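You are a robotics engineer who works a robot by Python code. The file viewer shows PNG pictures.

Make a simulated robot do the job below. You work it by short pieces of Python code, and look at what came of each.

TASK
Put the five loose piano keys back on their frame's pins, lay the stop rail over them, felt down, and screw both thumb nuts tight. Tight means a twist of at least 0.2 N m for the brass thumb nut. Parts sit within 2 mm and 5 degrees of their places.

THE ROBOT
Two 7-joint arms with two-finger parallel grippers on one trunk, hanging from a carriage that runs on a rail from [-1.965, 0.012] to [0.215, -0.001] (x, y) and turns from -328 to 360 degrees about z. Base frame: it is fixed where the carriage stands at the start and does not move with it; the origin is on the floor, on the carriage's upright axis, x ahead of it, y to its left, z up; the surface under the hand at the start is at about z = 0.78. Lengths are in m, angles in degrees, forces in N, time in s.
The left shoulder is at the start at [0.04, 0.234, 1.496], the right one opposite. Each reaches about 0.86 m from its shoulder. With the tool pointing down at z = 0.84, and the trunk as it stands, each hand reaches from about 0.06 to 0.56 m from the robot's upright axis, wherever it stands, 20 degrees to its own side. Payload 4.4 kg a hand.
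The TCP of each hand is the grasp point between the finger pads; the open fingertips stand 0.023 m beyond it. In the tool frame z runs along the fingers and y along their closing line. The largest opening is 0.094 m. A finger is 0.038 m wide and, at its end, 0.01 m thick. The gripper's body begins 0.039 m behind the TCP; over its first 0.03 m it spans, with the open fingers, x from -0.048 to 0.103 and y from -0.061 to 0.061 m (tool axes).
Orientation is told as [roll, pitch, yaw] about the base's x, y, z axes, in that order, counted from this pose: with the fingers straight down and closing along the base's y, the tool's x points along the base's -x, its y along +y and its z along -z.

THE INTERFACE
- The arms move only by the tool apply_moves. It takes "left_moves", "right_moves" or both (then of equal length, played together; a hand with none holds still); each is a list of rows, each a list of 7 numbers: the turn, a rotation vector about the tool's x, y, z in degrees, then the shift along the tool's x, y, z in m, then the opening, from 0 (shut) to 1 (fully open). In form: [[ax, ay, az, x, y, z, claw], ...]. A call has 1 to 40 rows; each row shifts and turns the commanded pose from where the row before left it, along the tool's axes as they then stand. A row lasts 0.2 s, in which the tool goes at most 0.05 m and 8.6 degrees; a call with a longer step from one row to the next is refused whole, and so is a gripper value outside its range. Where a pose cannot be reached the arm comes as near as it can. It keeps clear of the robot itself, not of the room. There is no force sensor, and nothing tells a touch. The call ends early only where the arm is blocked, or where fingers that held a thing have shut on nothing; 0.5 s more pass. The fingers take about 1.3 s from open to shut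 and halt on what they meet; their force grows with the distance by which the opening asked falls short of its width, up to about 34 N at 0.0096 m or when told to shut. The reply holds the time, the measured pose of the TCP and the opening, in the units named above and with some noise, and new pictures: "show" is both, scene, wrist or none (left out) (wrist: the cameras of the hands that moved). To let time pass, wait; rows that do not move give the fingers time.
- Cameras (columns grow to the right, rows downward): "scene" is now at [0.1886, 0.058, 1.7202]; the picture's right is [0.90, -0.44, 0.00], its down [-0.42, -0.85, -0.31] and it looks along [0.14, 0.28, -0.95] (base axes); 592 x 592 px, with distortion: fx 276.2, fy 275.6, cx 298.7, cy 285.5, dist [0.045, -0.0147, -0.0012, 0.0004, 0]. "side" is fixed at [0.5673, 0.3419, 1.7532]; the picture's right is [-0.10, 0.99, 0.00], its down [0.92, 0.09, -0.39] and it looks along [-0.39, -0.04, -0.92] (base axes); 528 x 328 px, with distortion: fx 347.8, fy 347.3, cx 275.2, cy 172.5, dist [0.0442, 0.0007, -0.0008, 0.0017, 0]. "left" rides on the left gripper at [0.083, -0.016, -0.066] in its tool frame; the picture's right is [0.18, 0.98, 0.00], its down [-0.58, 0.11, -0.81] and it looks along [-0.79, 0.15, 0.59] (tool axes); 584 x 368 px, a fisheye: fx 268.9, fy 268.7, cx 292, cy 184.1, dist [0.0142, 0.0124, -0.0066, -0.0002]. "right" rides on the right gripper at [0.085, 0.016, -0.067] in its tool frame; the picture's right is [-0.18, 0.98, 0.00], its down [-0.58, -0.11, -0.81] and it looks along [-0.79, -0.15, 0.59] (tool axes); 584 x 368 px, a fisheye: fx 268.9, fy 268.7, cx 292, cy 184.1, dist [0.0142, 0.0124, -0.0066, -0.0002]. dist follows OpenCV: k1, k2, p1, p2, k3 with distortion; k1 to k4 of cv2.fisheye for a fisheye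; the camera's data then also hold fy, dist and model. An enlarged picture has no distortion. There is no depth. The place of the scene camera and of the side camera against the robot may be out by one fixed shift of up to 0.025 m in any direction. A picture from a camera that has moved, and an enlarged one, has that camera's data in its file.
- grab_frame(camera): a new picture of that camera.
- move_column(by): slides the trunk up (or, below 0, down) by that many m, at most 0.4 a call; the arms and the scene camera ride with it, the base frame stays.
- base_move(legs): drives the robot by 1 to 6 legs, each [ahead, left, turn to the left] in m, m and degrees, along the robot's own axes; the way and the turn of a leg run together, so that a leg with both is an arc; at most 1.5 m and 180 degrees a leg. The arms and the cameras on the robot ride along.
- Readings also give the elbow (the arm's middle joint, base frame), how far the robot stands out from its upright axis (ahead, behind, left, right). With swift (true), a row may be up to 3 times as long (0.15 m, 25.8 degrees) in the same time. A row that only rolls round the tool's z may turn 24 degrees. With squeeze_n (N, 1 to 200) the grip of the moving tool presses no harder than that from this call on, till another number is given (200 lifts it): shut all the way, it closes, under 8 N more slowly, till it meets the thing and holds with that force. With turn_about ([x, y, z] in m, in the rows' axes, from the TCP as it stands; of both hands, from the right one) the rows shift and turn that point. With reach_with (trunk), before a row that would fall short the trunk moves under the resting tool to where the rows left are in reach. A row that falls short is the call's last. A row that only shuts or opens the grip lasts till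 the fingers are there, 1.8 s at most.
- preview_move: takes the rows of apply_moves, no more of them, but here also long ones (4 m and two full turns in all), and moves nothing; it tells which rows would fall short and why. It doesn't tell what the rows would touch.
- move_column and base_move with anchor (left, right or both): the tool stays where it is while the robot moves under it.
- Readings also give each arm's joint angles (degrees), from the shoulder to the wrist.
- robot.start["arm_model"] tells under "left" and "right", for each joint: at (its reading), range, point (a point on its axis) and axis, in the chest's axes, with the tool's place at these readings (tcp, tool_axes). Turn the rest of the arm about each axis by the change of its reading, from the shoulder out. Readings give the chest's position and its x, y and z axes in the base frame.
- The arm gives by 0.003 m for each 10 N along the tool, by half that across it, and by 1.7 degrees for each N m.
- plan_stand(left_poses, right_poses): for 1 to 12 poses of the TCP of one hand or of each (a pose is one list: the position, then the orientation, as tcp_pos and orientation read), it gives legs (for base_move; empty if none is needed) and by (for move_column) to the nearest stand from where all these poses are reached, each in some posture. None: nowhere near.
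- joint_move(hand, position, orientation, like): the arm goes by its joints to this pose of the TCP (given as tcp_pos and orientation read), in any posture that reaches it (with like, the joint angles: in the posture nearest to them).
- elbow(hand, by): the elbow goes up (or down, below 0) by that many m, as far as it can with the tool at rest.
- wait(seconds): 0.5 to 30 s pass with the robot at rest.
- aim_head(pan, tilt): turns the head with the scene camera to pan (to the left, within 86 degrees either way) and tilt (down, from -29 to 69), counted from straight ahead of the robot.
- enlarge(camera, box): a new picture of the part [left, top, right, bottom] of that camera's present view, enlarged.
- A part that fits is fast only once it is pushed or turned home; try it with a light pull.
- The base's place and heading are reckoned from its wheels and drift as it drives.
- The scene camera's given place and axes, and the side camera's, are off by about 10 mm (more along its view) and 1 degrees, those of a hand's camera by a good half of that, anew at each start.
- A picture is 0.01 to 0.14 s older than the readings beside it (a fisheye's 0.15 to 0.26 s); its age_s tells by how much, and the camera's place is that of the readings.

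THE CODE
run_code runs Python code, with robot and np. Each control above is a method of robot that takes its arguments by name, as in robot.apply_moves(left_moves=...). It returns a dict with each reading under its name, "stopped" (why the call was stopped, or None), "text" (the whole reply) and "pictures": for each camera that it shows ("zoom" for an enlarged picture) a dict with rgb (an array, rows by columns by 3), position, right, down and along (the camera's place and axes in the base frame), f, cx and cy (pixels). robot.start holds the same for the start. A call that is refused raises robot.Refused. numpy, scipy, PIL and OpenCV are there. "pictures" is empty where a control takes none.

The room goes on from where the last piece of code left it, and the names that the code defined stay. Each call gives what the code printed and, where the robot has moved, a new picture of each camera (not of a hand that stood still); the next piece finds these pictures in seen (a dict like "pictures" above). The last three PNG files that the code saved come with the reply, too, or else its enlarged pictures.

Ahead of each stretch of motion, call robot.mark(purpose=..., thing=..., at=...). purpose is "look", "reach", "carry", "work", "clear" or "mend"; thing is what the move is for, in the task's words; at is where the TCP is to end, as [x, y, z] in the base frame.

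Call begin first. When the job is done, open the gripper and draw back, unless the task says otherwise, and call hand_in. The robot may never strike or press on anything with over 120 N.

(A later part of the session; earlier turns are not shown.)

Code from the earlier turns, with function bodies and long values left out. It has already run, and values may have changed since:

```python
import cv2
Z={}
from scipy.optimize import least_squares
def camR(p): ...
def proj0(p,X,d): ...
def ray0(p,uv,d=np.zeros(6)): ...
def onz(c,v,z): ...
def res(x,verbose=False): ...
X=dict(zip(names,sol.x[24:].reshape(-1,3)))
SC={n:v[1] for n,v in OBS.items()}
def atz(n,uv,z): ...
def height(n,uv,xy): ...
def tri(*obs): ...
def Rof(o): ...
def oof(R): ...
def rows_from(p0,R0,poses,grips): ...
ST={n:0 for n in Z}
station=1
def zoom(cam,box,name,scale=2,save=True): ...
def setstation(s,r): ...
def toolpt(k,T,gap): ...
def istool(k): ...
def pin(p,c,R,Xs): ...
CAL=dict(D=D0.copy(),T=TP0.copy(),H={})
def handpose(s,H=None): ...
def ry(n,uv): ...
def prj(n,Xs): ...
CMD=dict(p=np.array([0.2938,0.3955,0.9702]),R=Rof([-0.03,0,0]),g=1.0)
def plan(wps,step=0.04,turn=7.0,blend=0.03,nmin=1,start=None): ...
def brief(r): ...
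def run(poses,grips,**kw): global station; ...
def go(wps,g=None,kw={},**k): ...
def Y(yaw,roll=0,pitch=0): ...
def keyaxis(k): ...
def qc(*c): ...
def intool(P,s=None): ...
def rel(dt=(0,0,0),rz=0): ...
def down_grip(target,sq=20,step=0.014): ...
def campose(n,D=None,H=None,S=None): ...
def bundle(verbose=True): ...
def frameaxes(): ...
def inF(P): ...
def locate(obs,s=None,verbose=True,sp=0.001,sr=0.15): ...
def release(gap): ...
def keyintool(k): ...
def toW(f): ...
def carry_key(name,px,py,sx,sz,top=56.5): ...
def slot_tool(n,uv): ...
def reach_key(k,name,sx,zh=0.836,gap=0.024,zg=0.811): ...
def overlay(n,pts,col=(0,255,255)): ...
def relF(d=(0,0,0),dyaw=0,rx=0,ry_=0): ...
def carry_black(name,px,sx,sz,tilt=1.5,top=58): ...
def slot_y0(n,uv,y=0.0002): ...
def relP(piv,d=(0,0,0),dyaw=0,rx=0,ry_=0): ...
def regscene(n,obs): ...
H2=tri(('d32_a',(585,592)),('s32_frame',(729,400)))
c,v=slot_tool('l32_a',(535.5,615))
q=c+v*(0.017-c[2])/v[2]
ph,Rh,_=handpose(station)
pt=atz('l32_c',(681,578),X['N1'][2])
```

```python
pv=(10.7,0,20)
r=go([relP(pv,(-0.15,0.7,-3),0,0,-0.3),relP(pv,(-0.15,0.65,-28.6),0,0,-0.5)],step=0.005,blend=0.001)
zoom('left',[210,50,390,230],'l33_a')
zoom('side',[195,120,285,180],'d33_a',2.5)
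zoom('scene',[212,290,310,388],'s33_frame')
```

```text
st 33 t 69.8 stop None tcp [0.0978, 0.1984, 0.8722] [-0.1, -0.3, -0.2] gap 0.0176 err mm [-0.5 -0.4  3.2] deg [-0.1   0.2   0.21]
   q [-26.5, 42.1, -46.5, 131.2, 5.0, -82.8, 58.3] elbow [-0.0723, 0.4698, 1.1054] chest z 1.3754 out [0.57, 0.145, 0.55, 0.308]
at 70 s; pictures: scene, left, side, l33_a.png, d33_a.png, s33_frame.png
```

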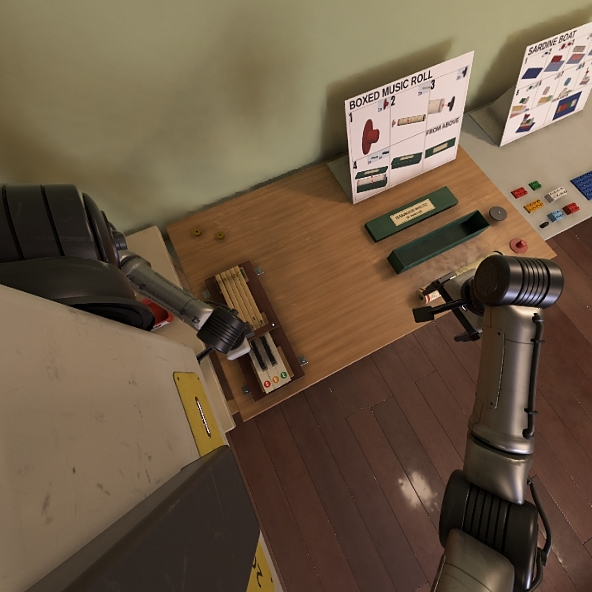

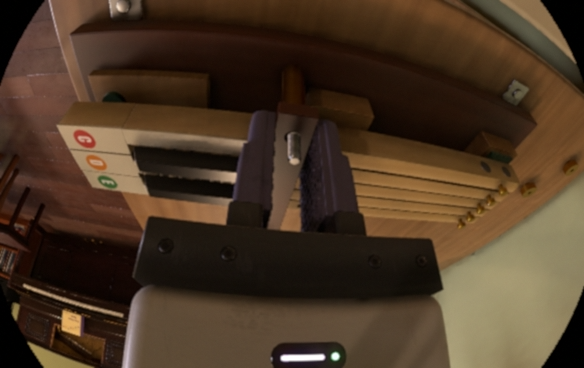

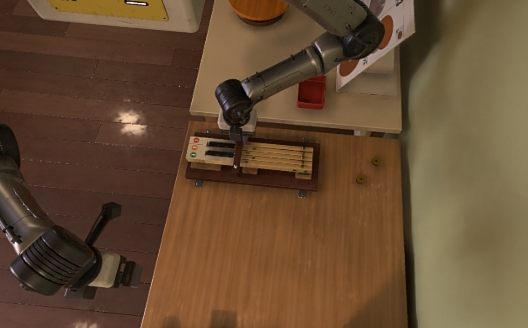

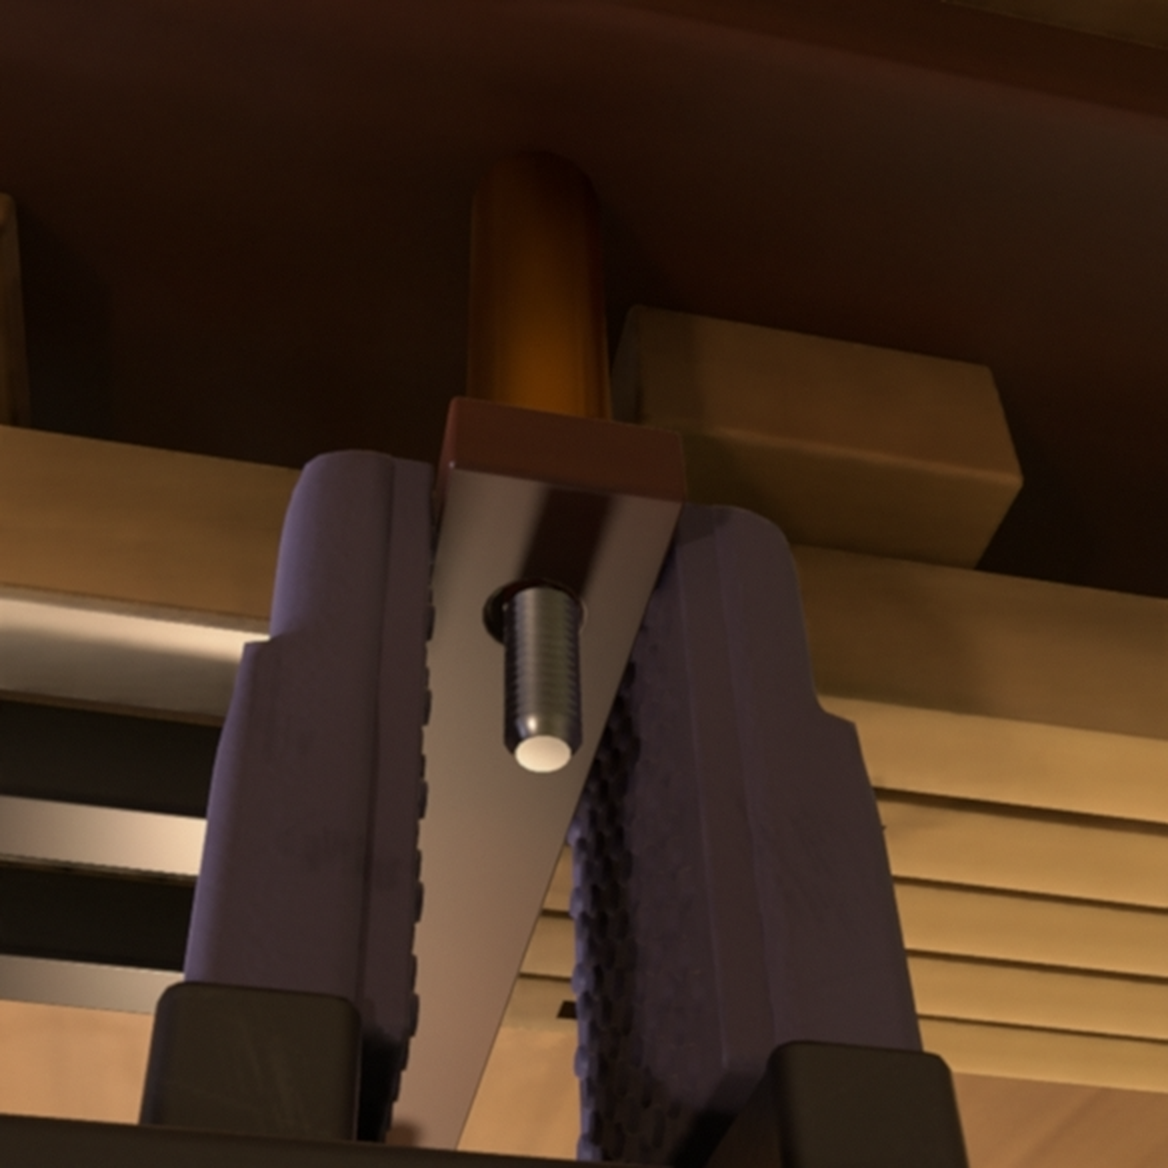

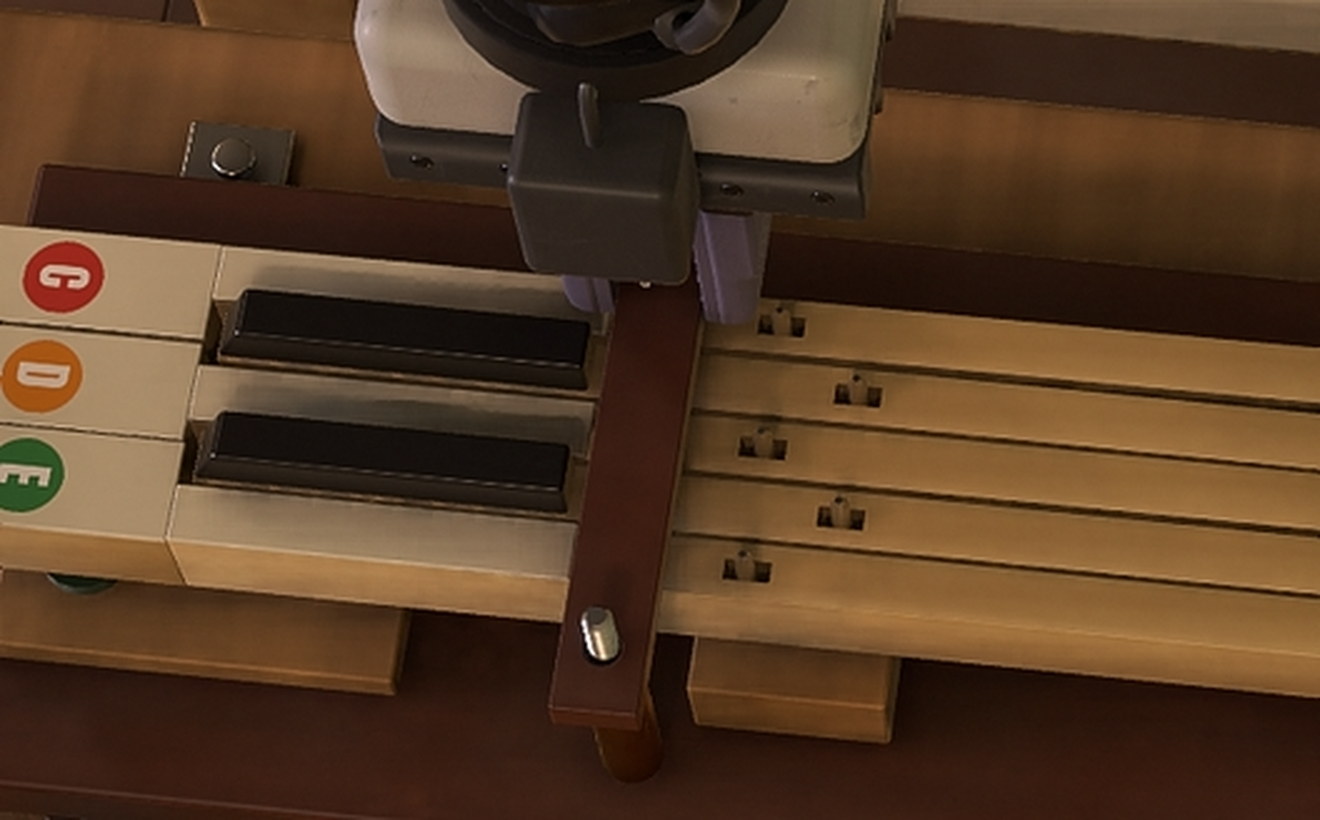

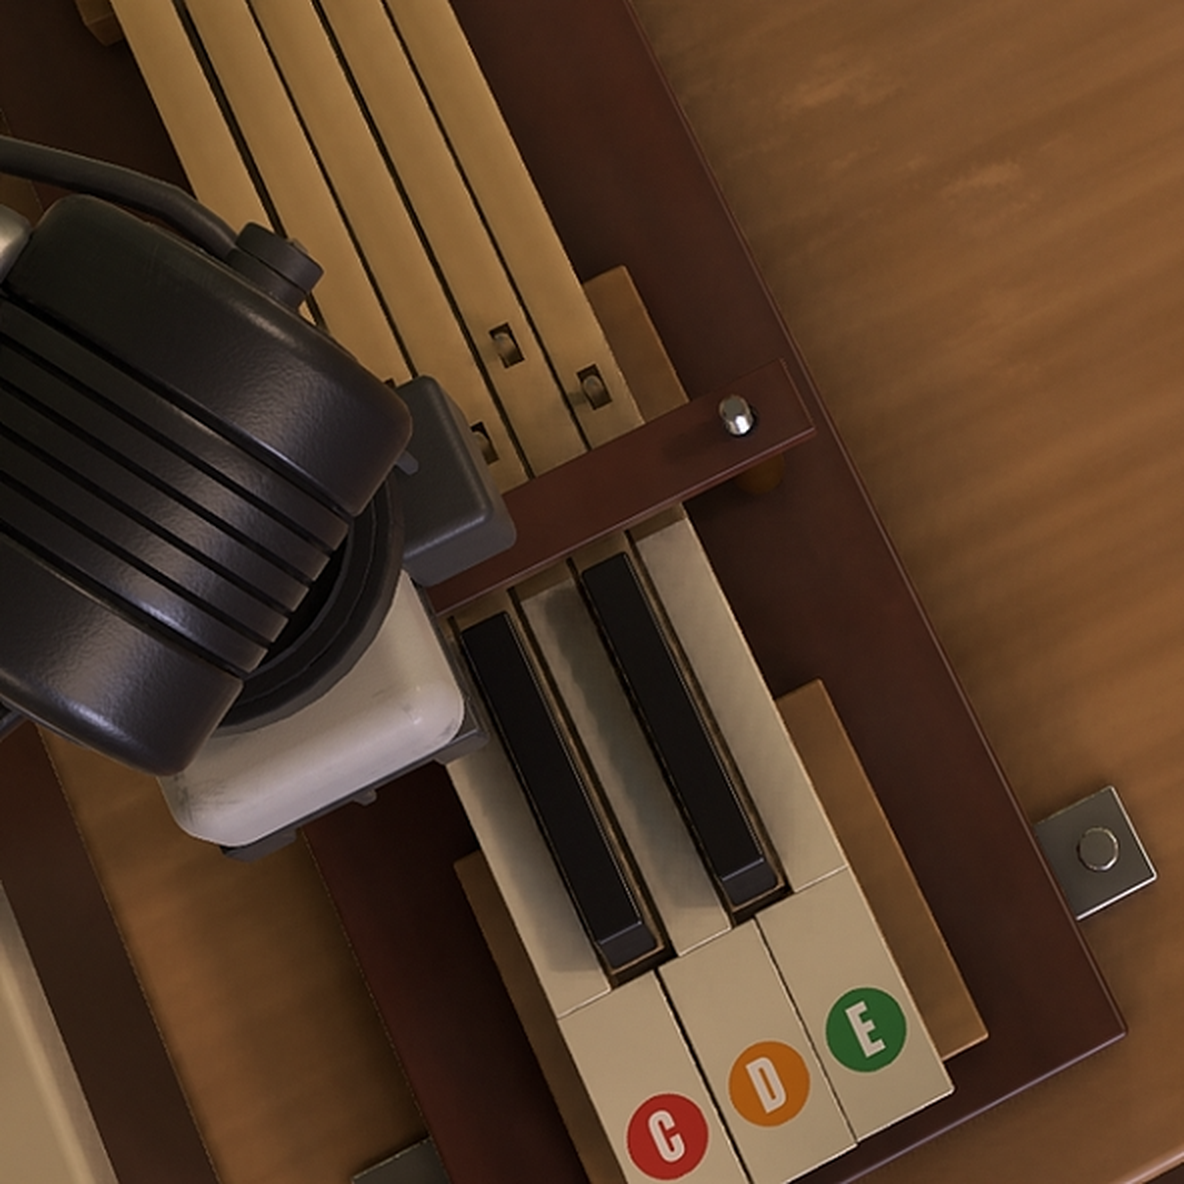

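```python
from scipy.ndimage import map_coordinates
def nutfit(n,C,rr=(0.0108,0.0148),show=None,mask=None):
    img=Z[n]['rgb'].astype(float); f=(img[...,1]-img[...,2])/(img[...,0]+5)
    C=np.array(C,float)
    for it in range(3):
        th=np.radians(np.arange(0,360,2.)); rs=np.linspace(*rr,81)
        P=C+np.stack([np.outer(np.cos(th),rs),np.outer(np.sin(th),rs),np.zeros((len(th),len(rs)))],-1)
        uv=prj(n,P)/SC[n]; v=map_coordinates(f,[uv[...,1]-.5,uv[...,0]-.5],order=1)
        from scipy.ndimage import gaussian_filter1d
        gd=-gaussian_filter1d(v,3,axis=1,order=1); r=rs[gd.argmax(1)]
        A=np.c_[np.ones_like(th),np.cos(th),np.sin(th),np.cos(12*th),np.sin(12*th)]; ok=np.ones(len(th),bool) if mask is None else mask(np.degrees(th))
        ok0=ok.copy()
        for _ in range(4):
            co=np.linalg.lstsq(A[ok],r[ok],rcond=None)[0]; e=r-A@co; ok=ok0&(np.abs(e)<max(2.5*np.median(np.abs(e[ok0]))*1.48,1e-4))
        C[:2]+=co[1:3]
    return C,co[0]*1000,np.hypot(co[3],co[4])*1000,(np.degrees(np.arctan2(co[4],co[3]))/12+15)%30
zoom('scene',[180,205,240,265],'s33_n',1.5); zoom('side',[335,148,405,192],'d33_n',2,save=False)
for k in ('N1','N2'):
    for n in ('s33_n','d33_n','s_back','d_nuts'): print(k,n,nutfit(n,X[k]),X[k])
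print('rail far end',inF(tri(('d33_a',(550,707)),('s33_frame',(814,429)))))
```

```text
N1 s33_n (array([0.1078, 0.5977, 0.7925]), np.float64(12.995353660039402), np.float64(0.13436122709457685), np.float64(13.955986978783901)) [0.1079 0.5979 0.7925]
N1 d33_n (array([0.108 , 0.5979, 0.7925]), np.float64(12.909722222222223), np.float64(0.08675928632067673), np.float64(12.498405046184514)) [0.1079 0.5979 0.7925]
N1 s_back (array([0.1077, 0.5981, 0.7925]), np.float64(12.993888888888888), np.float64(0.05250529555143883), np.float64(12.734355208201062)) [0.1079 0.5979 0.7925]
N1 d_nuts (array([0.108 , 0.5981, 0.7925]), np.float64(12.974078002244498), np.float64(0.172107116329993), np.float64(11.779484401662645)) [0.1079 0.5979 0.7925]
N2 s33_n (array([0.17  , 0.5534, 0.7924]), np.float64(12.96136358964574), np.float64(0.16115348480807712), np.float64(0.354635552283769)) [0.1702 0.5537 0.7924]
N2 d33_n (array([0.1705, 0.5536, 0.7924]), np.float64(12.799722222222224), np.float64(0.027487460664847918), np.float64(20.60409304890502)) [0.1702 0.5537 0.7924]
N2 s_back (array([0.1698, 0.5536, 0.7924]), np.float64(12.924444444444443), np.float64(0.07798980780035522), np.float64(3.8774094319023735)) [0.1702 0.5537 0.7924]
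N2 d_nuts (array([0.1703, 0.5537, 0.7924]), np.float64(12.909166666666662), np.float64(0.06617628173043441), np.float64(1.4626189388903441)) [0.1702 0.5537 0.7924]
rail far end [ 68.23 -33.07  35.41]
at 70 s; pictures: s33_n.png
```

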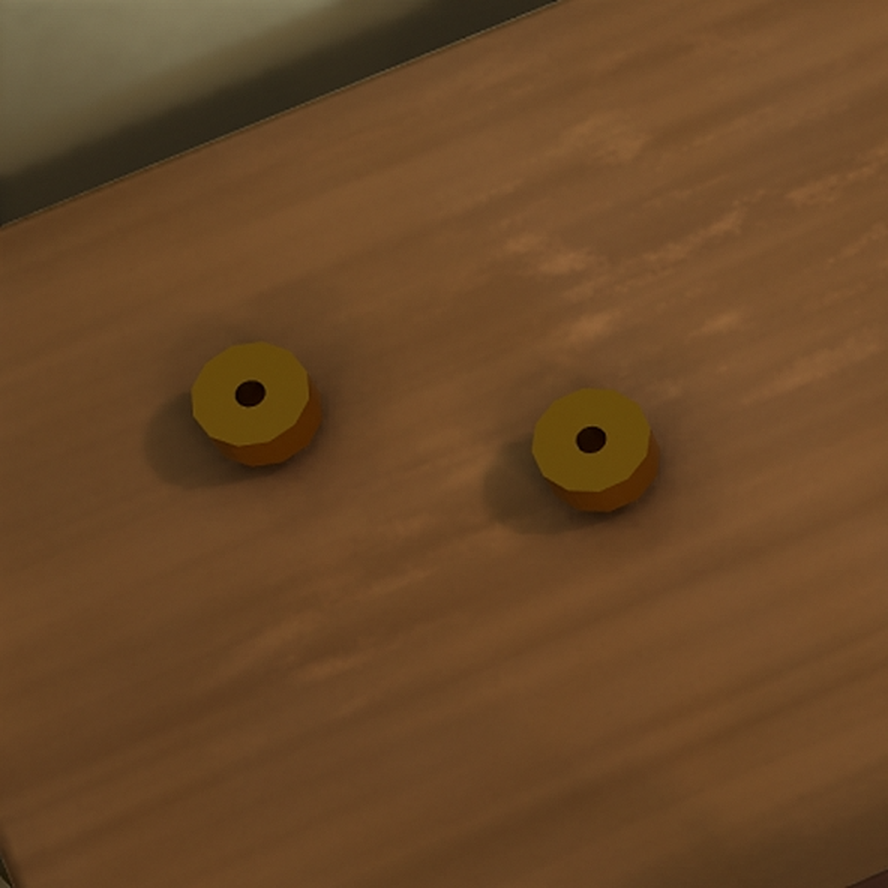

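```python
robot.mark(purpose='clear',thing='stop rail',at=[float(CMD['p'][0]),float(CMD['p'][1]),0.908])
r=release(0.0225)
def reach_nut(k,yw,name,zl=0.912):
    g=X[k]; robot.mark(purpose='reach',thing=name,at=[float(g[0]),float(g[1]),0.805])
    poses=plan([([CMD['p'][0],CMD['p'][1],zl],CMD['R']),([g[0],g[1]-0.025,0.895],Y(yw)),([g[0],g[1],0.826],Y(yw))],step=0.035,blend=0.015)
    print(robot.preview_move(left_moves=rows_from(CMD['p'],CMD['R'],poses,[0.4]*len(poses)))['text'])
    return run(poses,[CMD['g']]*2+[0.040/0.094]*(len(poses)-2))
r=reach_nut('N2',61.5,'first thumb nut')
zoom('left',[210,50,390,230],'l35_a')
zoom('side',[195,120,285,180],'d35_a',2.5)
```

```text
st 34 t 71.0 stop None tcp [0.0984, 0.1971, 0.8697] [-0.1, -0.6, -0.3] gap 0.025 err mm [ 0.1 -1.7  0.7] deg [-0.1  -0.1   0.11]
   q [-26.5, 42.0, -46.5, 130.8, 4.8, -82.4, 58.2] elbow [-0.0712, 0.4697, 1.1021] chest z 1.3752 out [0.57, 0.145, 0.549, 0.308]
every row is in reach
st 35 t 74.4 stop None tcp [0.169, 0.553, 0.8264] [0.2, 0.2, 61.7] gap 0.0401 err mm [-1.2 -0.7  0.4] deg [-0.08  0.27  0.2 ]
   q [-40.8, 67.9, -11.7, 95.7, 57.2, -41.6, 76.2] elbow [-0.0323, 0.5801, 1.2424] chest z 1.3746 out [0.57, 0.109, 0.65, 0.308]
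at 74 s; pictures: scene, left, side, l35_a.png, d35_a.png
```

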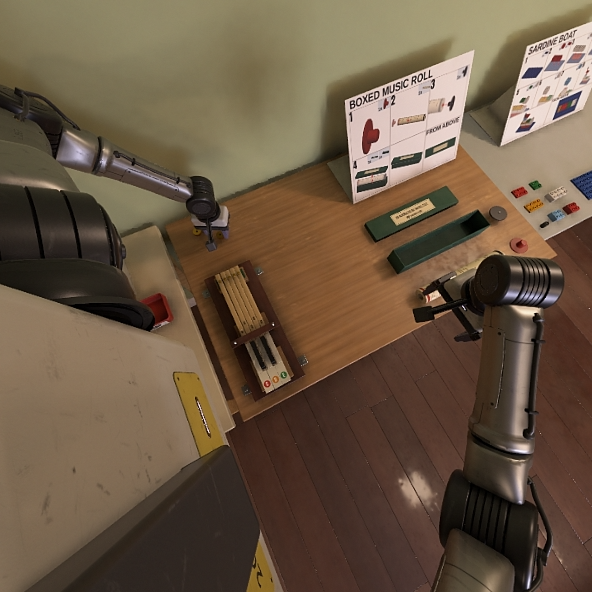

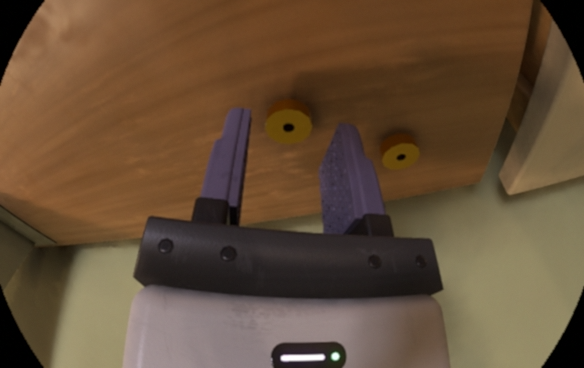

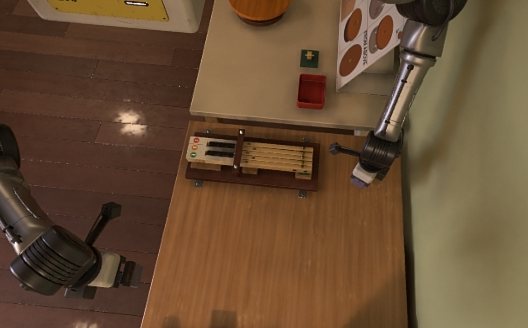

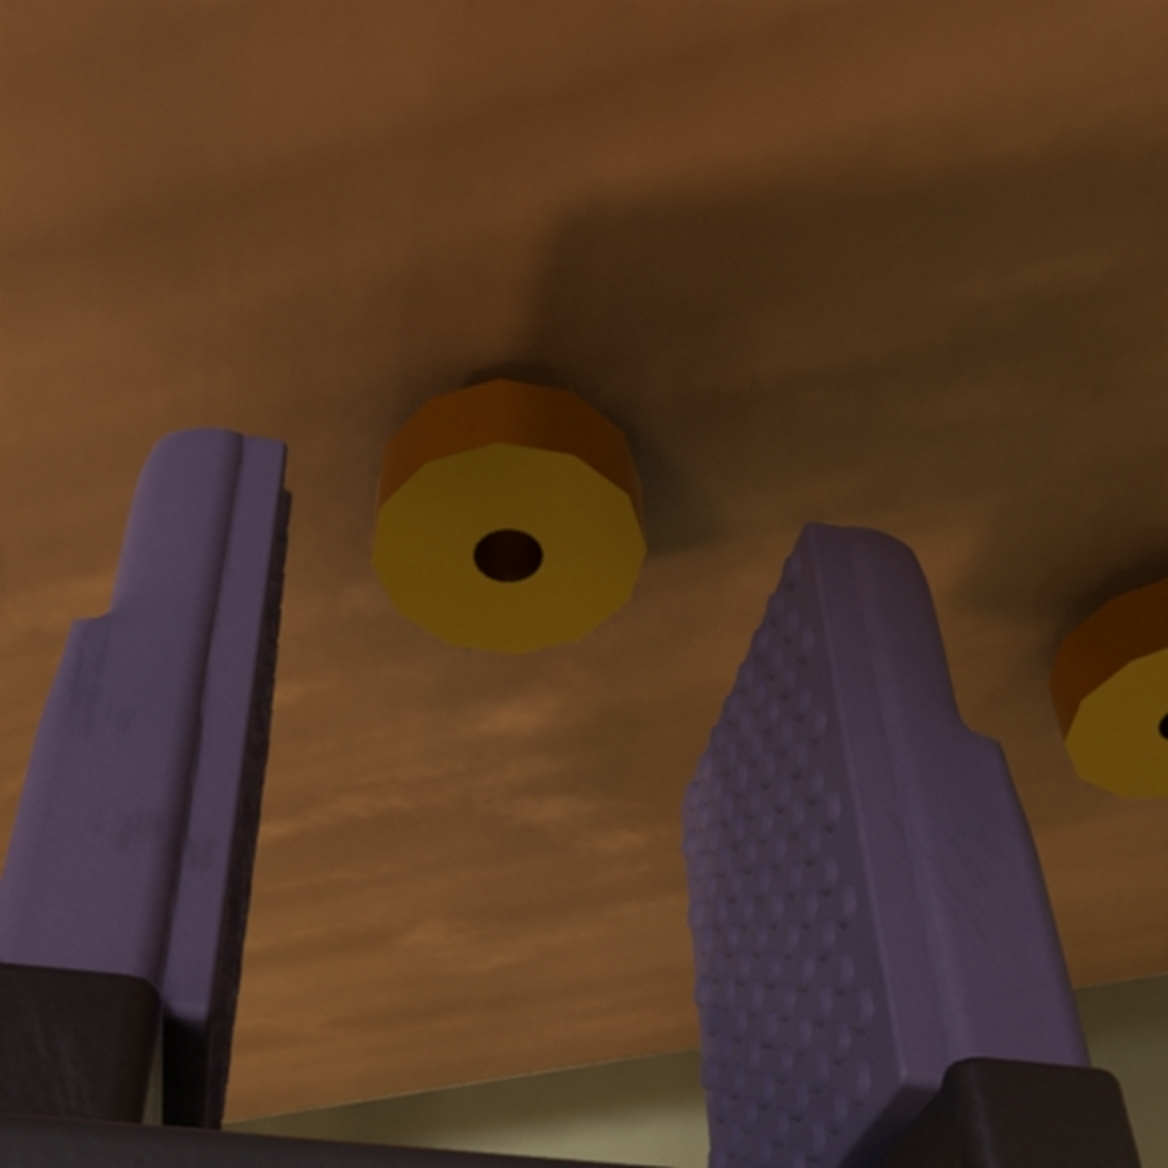

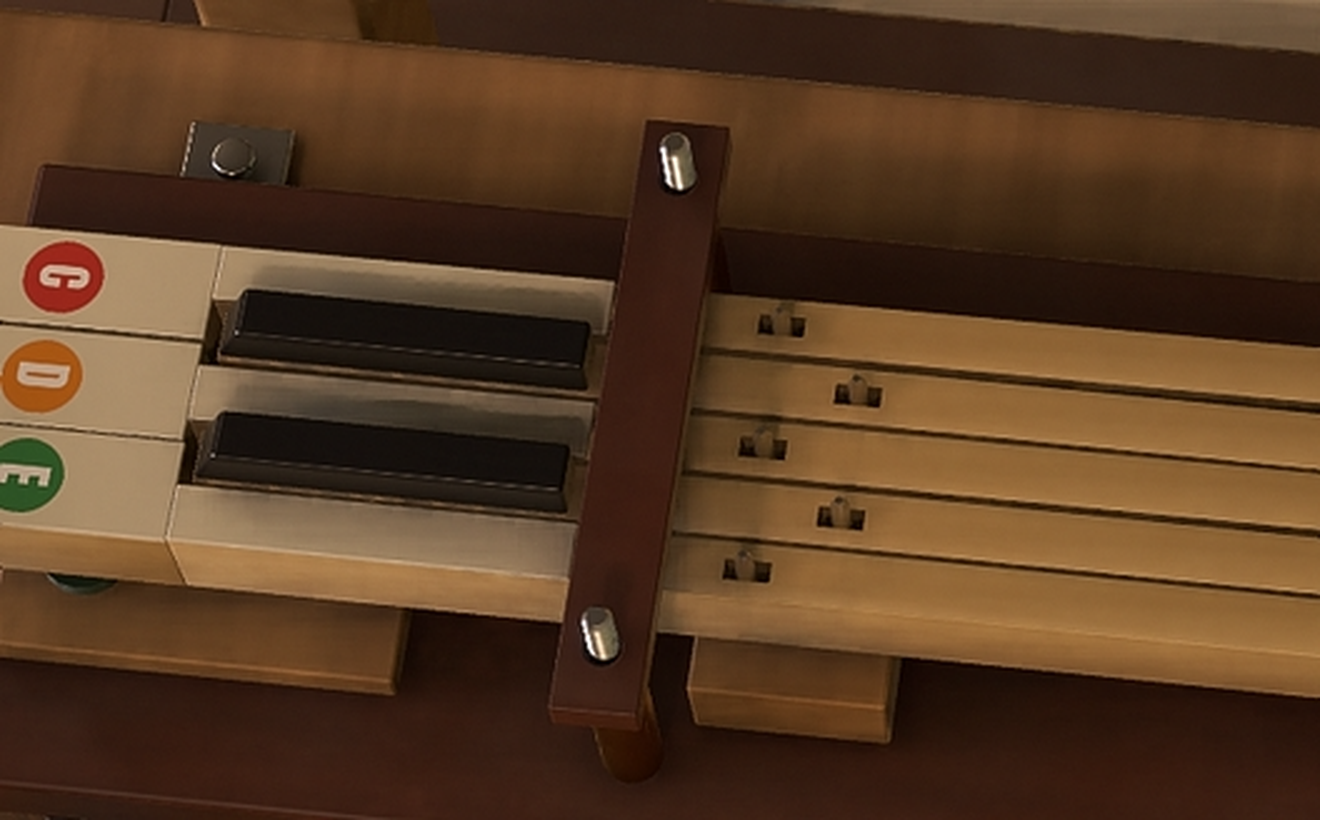

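```python
zoom('left',[350,100,584,240],'l35_b',1.5)
zoom('side',[330,0,528,124],'d35_w',2)
zoom('scene',[100,150,260,310],'s35_w',1.5)
def blob(n,uv,w=60,thr=0.5):
    img=Z[n]['rgb'].astype(float)[...,1]; u,v=np.array(uv)/SC[n]; w=int(w/SC[n]); u0,v0=int(u)-w,int(v)-w
    a=img[v0:v0+2*w,u0:u0+2*w]; hi=np.median(np.r_[a[0],a[-1],a[:,0],a[:,-1]]); lo=np.percentile(a,3)
    m=(a<lo+thr*(hi-lo)).astype(np.uint8); k,lab,st,ce=cv2.connectedComponentsWithStats(m)
    i=1+np.argmax(st[1:,4]/(1+np.linalg.norm(ce[1:]-w,axis=1)/w*3)**2); return (ce[i]+[u0+.5,v0+.5])*SC[n]
u2=blob('l35_a',(508,556)); u1=blob('l35_b',prj('l35_b',X['N1']),16); print(u2,u1,prj('l35_b',X['N1']))
locate({'l35_a':dict(N2=u2+[0,0.6]),'l35_b':dict(N1=u1)})
print(intool(X['N2'])*1000, nutfit('l35_a',X['N2']))
vs=[atz('l35_a',u,X['N2'][2])-X['N2'] for u in ((498,442),(573,455),(630,496),(647,549),(425,462),(380,507))]
print([(round(np.hypot(*v[:2])*1000,2),round((np.degrees(np.arctan2(v[1],v[0]))+15)%30,1)) for v in vs])
print('height',X['N2'][2]-height('l35_a',(501,379),vs[0]+X['N2'])[2])
```

```text
[508.2221 555.7327] [109.5948 434.2672] [106.7852 439.0627]
hand in F [ 26.1  331.58   9.15] [ 0.21  0.18 61.71] vs cmd [-0.02 -0.24  1.7 ] [-0.06  0.27  0.21] max res 1.3
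[-0.33   -0.0293 35.2533] (array([0.1701, 0.5535, 0.7924]), np.float64(12.794034550330842), np.float64(0.17262852137667872), np.float64(0.7261097545241046))
[(np.float64(13.09), np.float64(1.0)), (np.float64(12.99), np.float64(1.2)), (np.float64(13.11), np.float64(0.2)), (np.float64(13.01), np.float64(1.2)), (np.float64(13.13), np.float64(1.0)), (np.float64(13.0), np.float64(0.3))]
height 0.008922780887882675
at 74 s; pictures: l35_b.png, d35_w.png, s35_w.png
```

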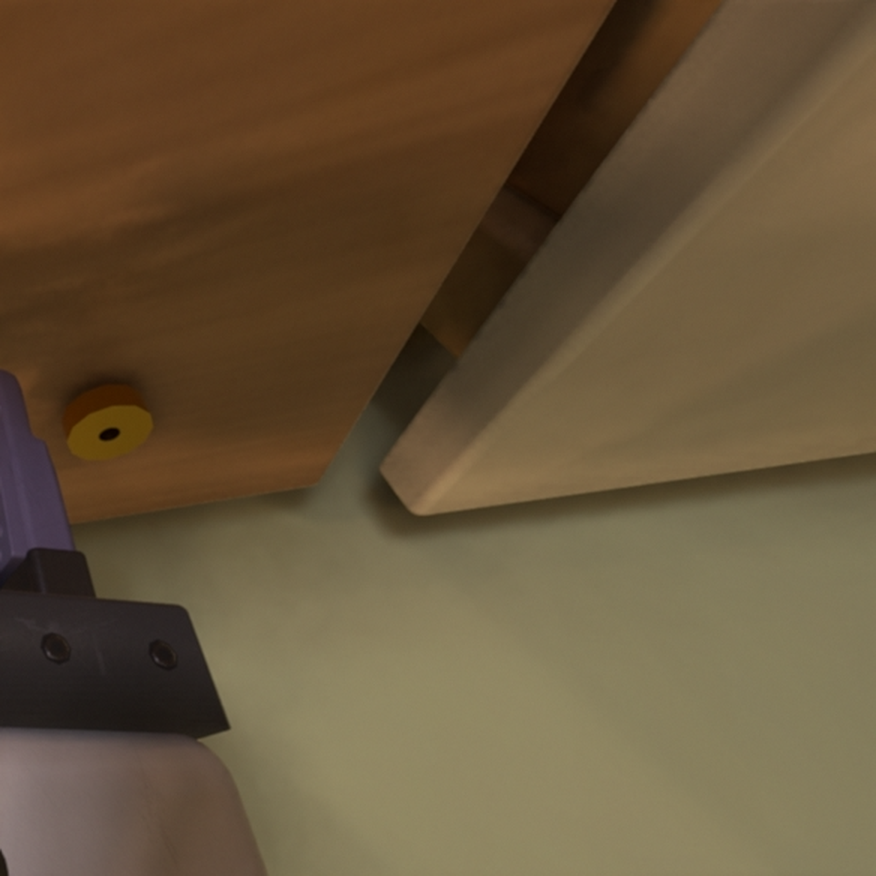

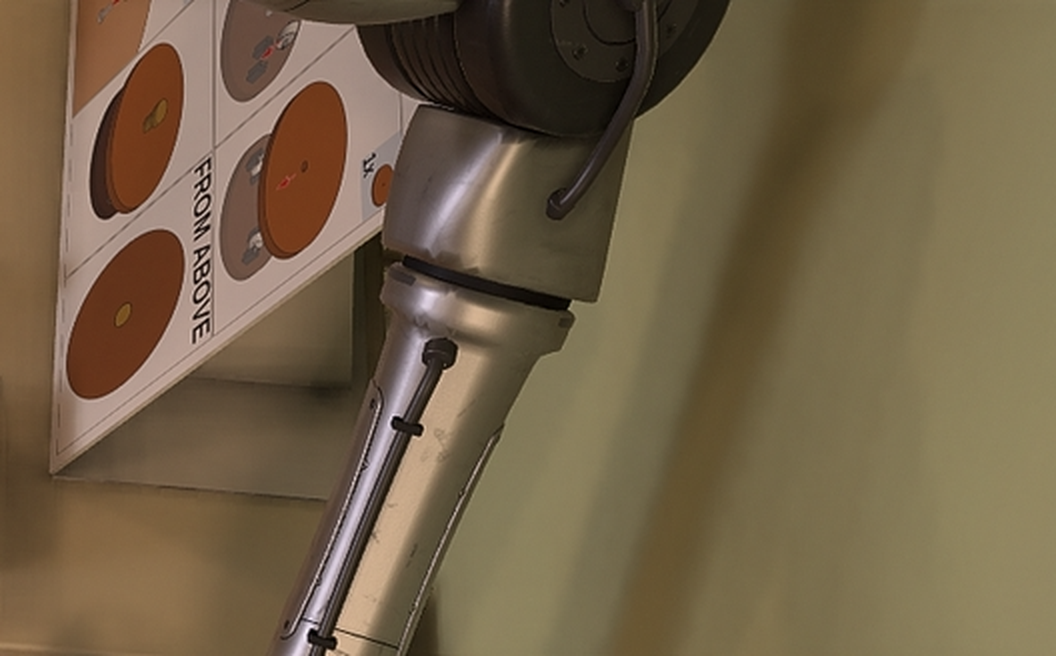

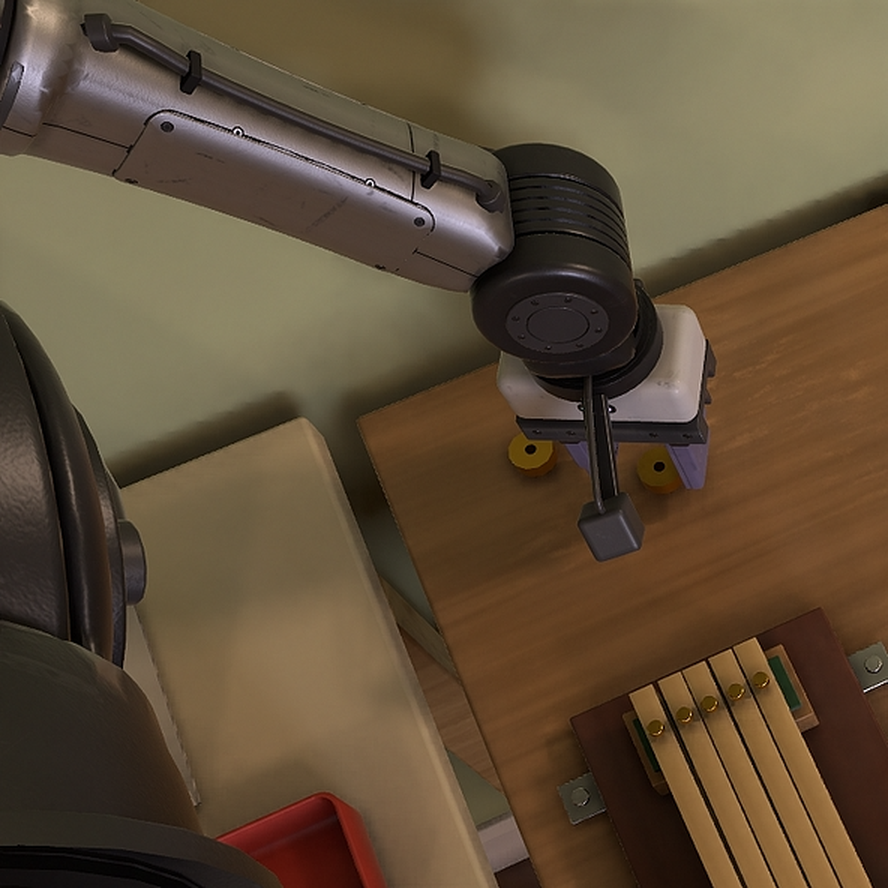

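```python
print('skirting foot',atz('s35_w',(492,868),0.0),atz('l4_a',(1035,553),0.0))
r=down_grip(rel((-0.0002,0,CMD['p'][2]-0.8043),0.6),sq=15)
zoom('left',[230,80,360,210],'l36_a')
if r['stopped'] is None and 0.022<r['left_finger_gap']<0.027:
    t=toW((53.94,-24.22,50.6+4+14+12.5)); NY=105
    robot.mark(purpose='carry',thing='first thumb nut',at=[float(v) for v in toW((53.94,-24.22,74))])
    p=CMD['p']
    r=go([(p+[0,-0.003,0.045],CMD['R']),([0.18,0.44,t[2]+0.005],Y(75)),(t+[0,0,0.012],Y(NY)),(t,Y(NY))],g=0.0,step=0.035,blend=0.025)
    print(r['text'])
    zoom('left',[230,80,360,210],'l37_a')
    zoom('side',[205,135,275,185],'d37_a',2.5)
```

```text
skirting foot [-0.1815  0.6933  0.    ] [-0.503   0.6938  0.    ]
st 36 t 76.9 stop None tcp [0.1694, 0.5529, 0.806] [0.1, 0.3, 61.2] gap 0.0242 err mm [-0.9 -0.9  1.7] deg [-0.21  0.23  0.3 ]
   q [-36.3, 64.4, -14.5, 91.7, 56.5, -42.1, 72.6] elbow [-0.0355, 0.5697, 1.2189] chest z 1.3746 out [0.57, 0.114, 0.643, 0.308]
st 37 t 80.3 stop None tcp [0.1962, 0.1961, 0.9009] [0.1, -0.2, 105.2] gap 0.0236 err mm [ 0.7 -1.3  1.2] deg [0.17 0.15 0.2 ]
   q [-22.2, 27.7, -28.2, 130.6, 11.6, -97.4, 143.8] elbow [-0.0601, 0.394, 1.0512] chest z 1.3752 out [0.57, 0.14, 0.473, 0.308]
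time_s: 80.3
left_tcp_pos: [0.1962, 0.1961, 0.9009]
left_orientation: [0.1, -0.2, 105.2]
left_finger_gap: 0.0236
left_joint angles: [-22.2, 27.7, -28.2, 130.6, 11.6, -97.4, 143.8]
left_elbow: [-0.0601, 0.394, 1.0512]
right_tcp_pos: [0.5173, 0.0236, 1.0612]
right_orientation: [0.0, 0.0, 0.0]
right_finger_gap: 0.0941
right_joint angles: [47.6, 3.1, -53.5, 83.8, 40.8, -109.5, 57.2]
right_elbow: [0.3296, -0.2298, 1.1359]
left joints allow a turn about the tool's z of: [360.0, -70.0]
trunk travel left (down, up): [-0.513, 0.257]
robot x, y, heading: [-0.0032, -0.0025, 0.0]
stands out: [0.57, 0.14, 0.473, 0.308]
chest position: [0.0, -0.0006, 1.3752]
chest axes: [[1.0, 0.0, 0.0], [0.0, 1.0, 0.0001], [0.0, -0.0001, 1.0]]
head pan, tilt: [63.7, 71.7]
at 80 s; pictures: scene, left, side, l36_a.png, l37_a.png, d37_a.png
```

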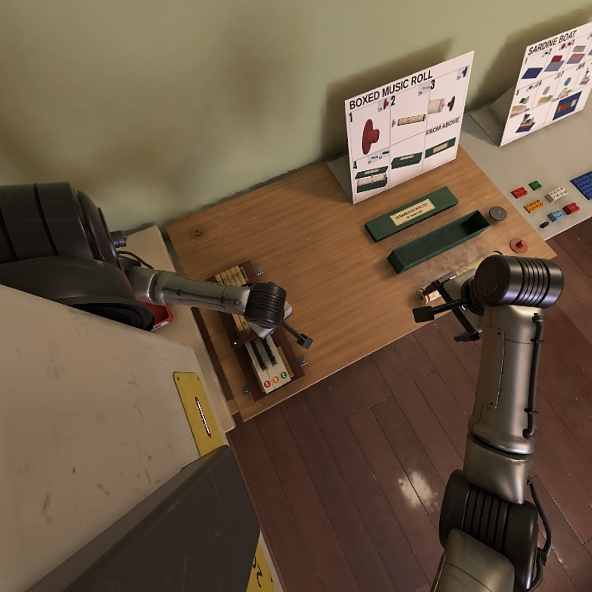

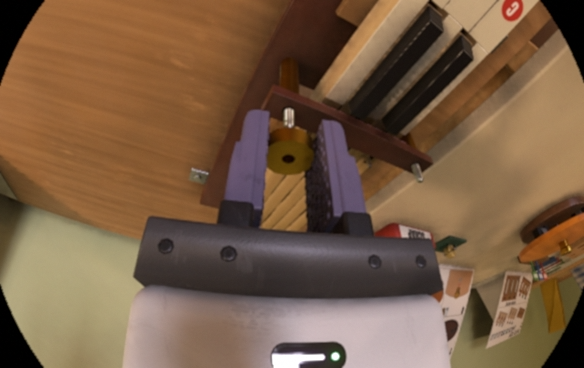

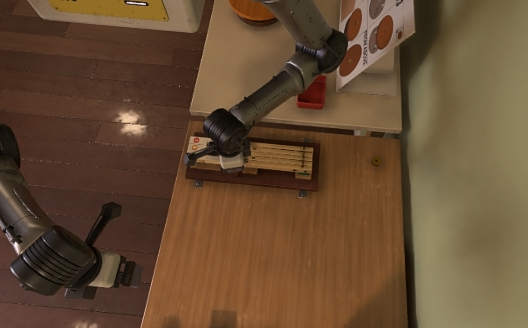

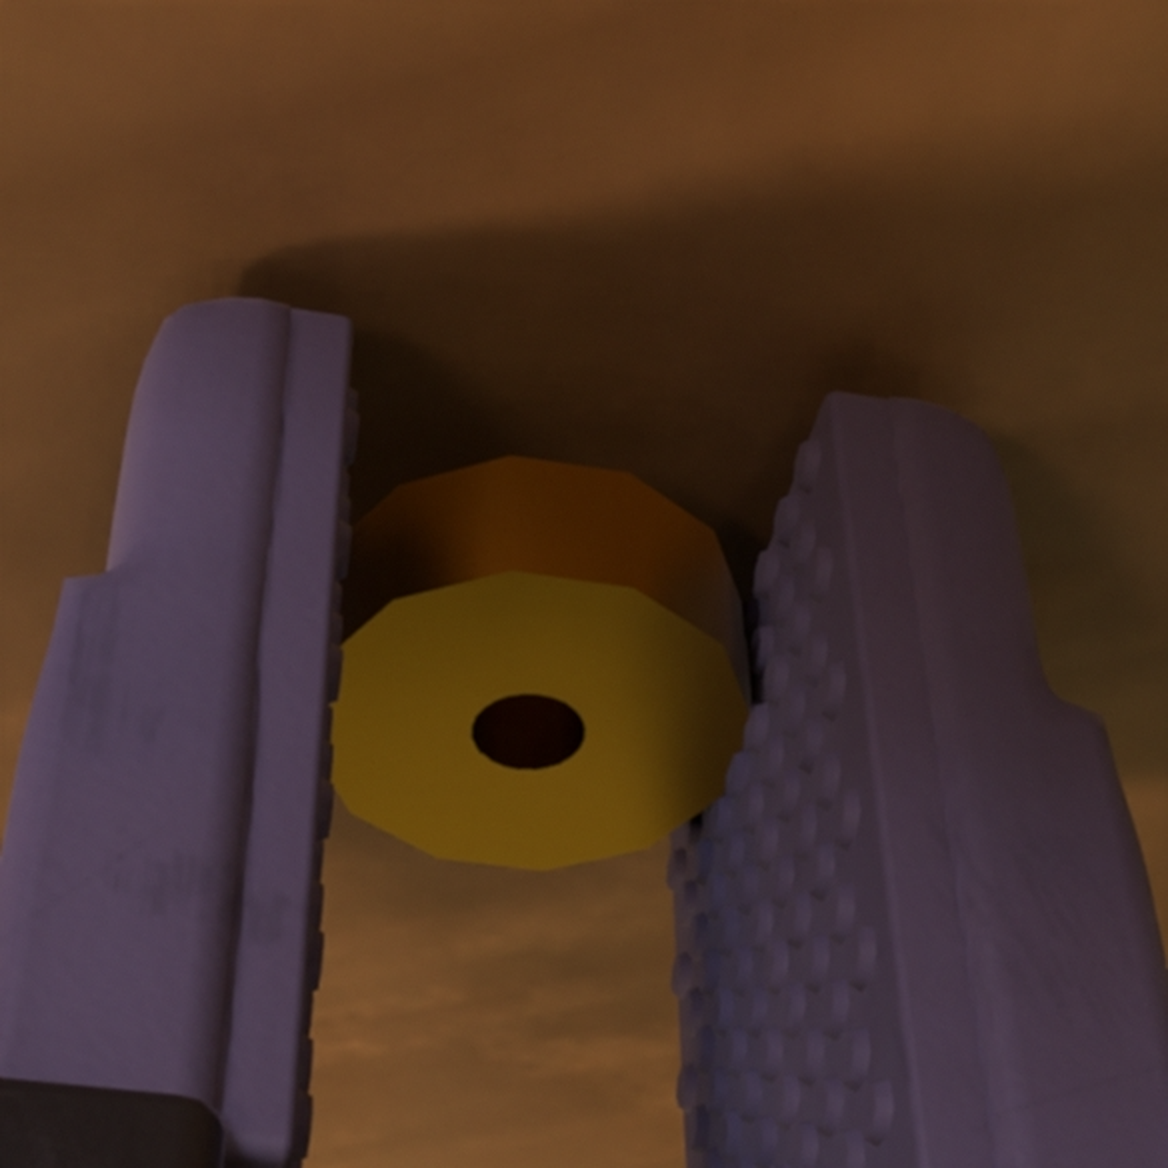

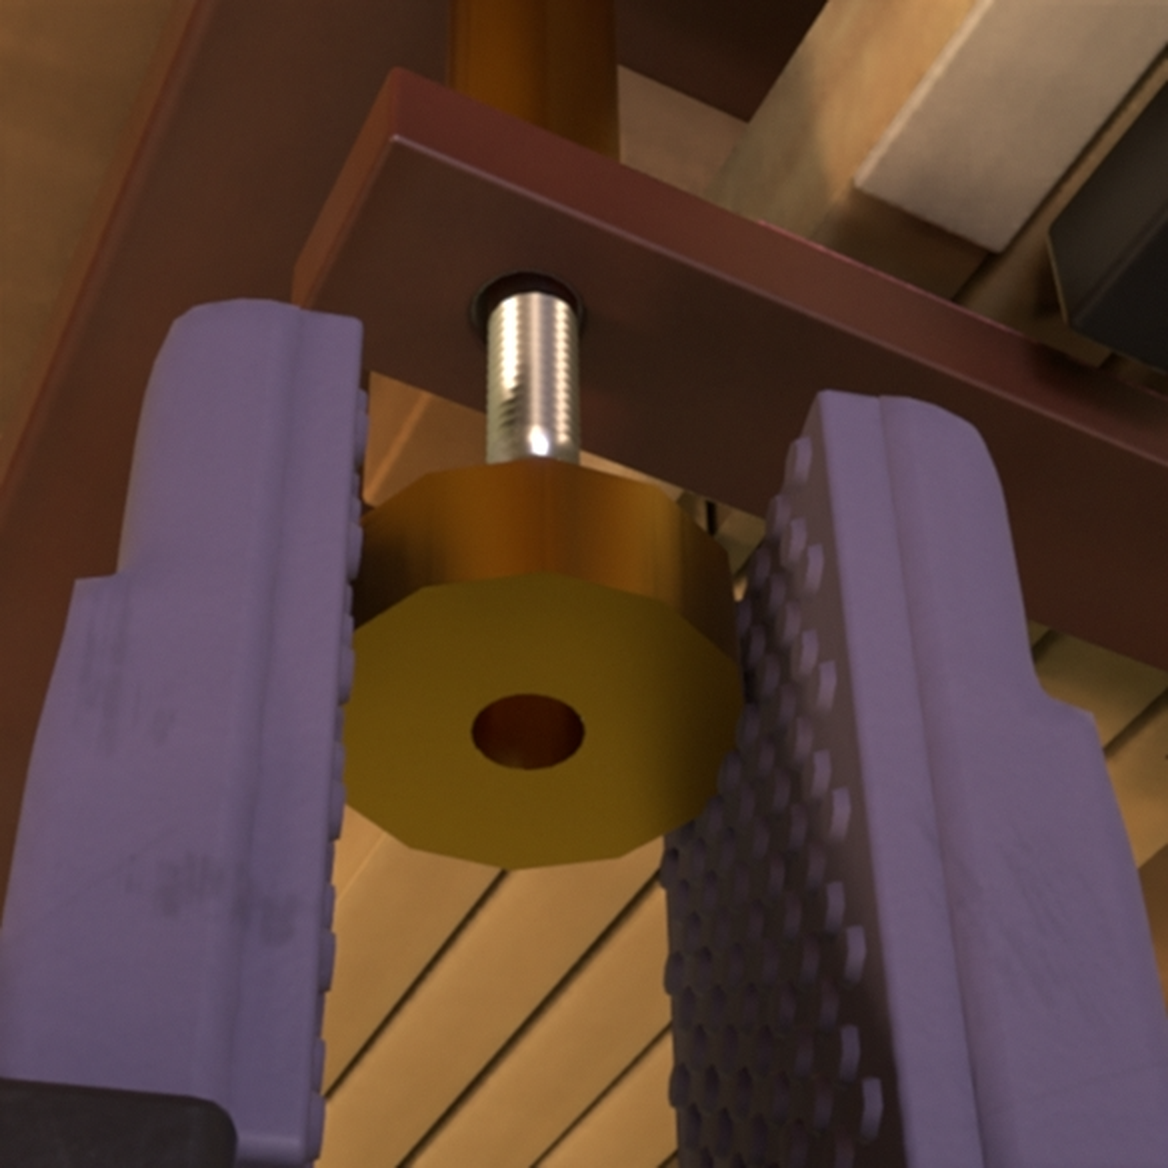

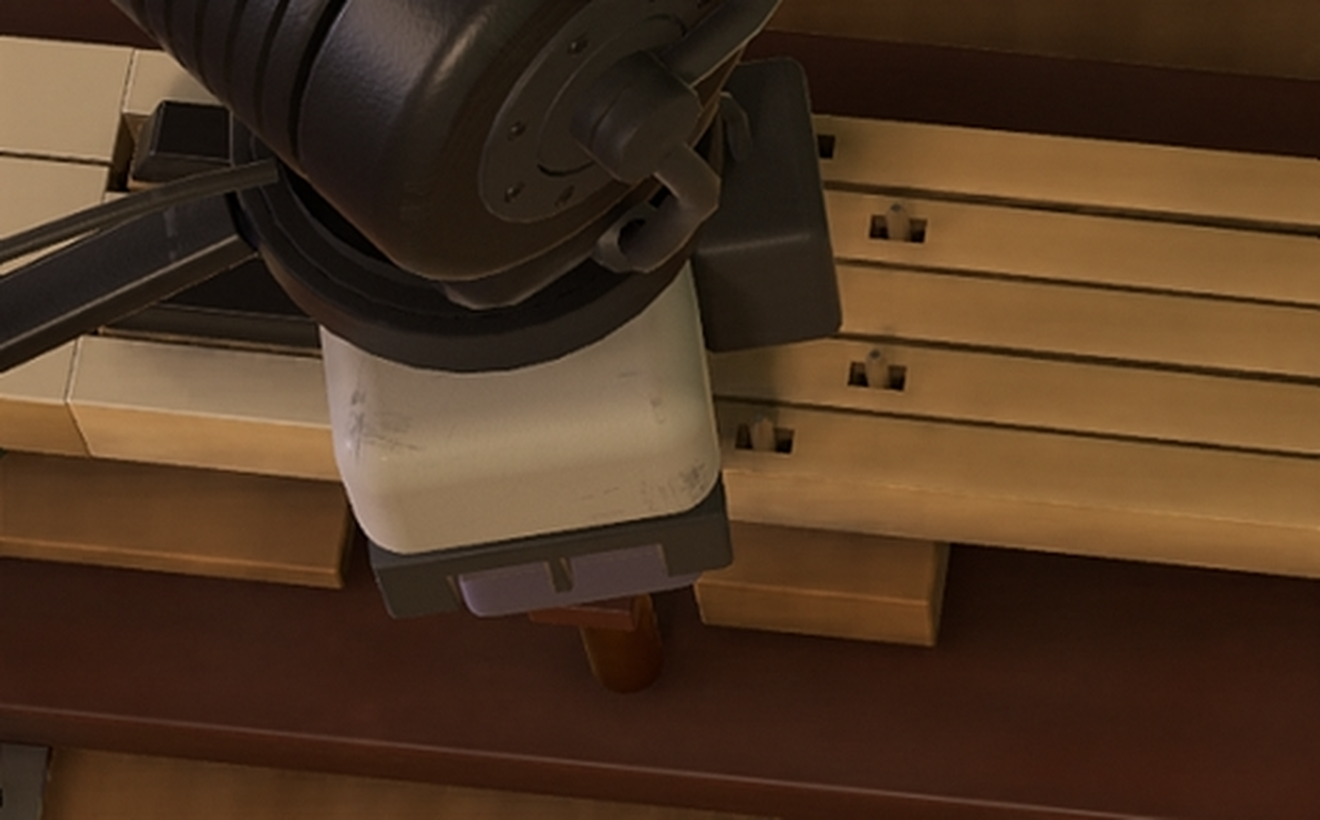

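```python
zoom('left',[170,60,440,230],'l37_b'); overlay('l37_b',[X['P1'],X['br3'],X['tC']])
zoom('left',[470,0,550,60],'l37_c',1)
zoom('scene',[225,280,323,378],'s37')
```

```text
at 80 s; pictures: l37_b.png, l37_c.png, s37.png
```

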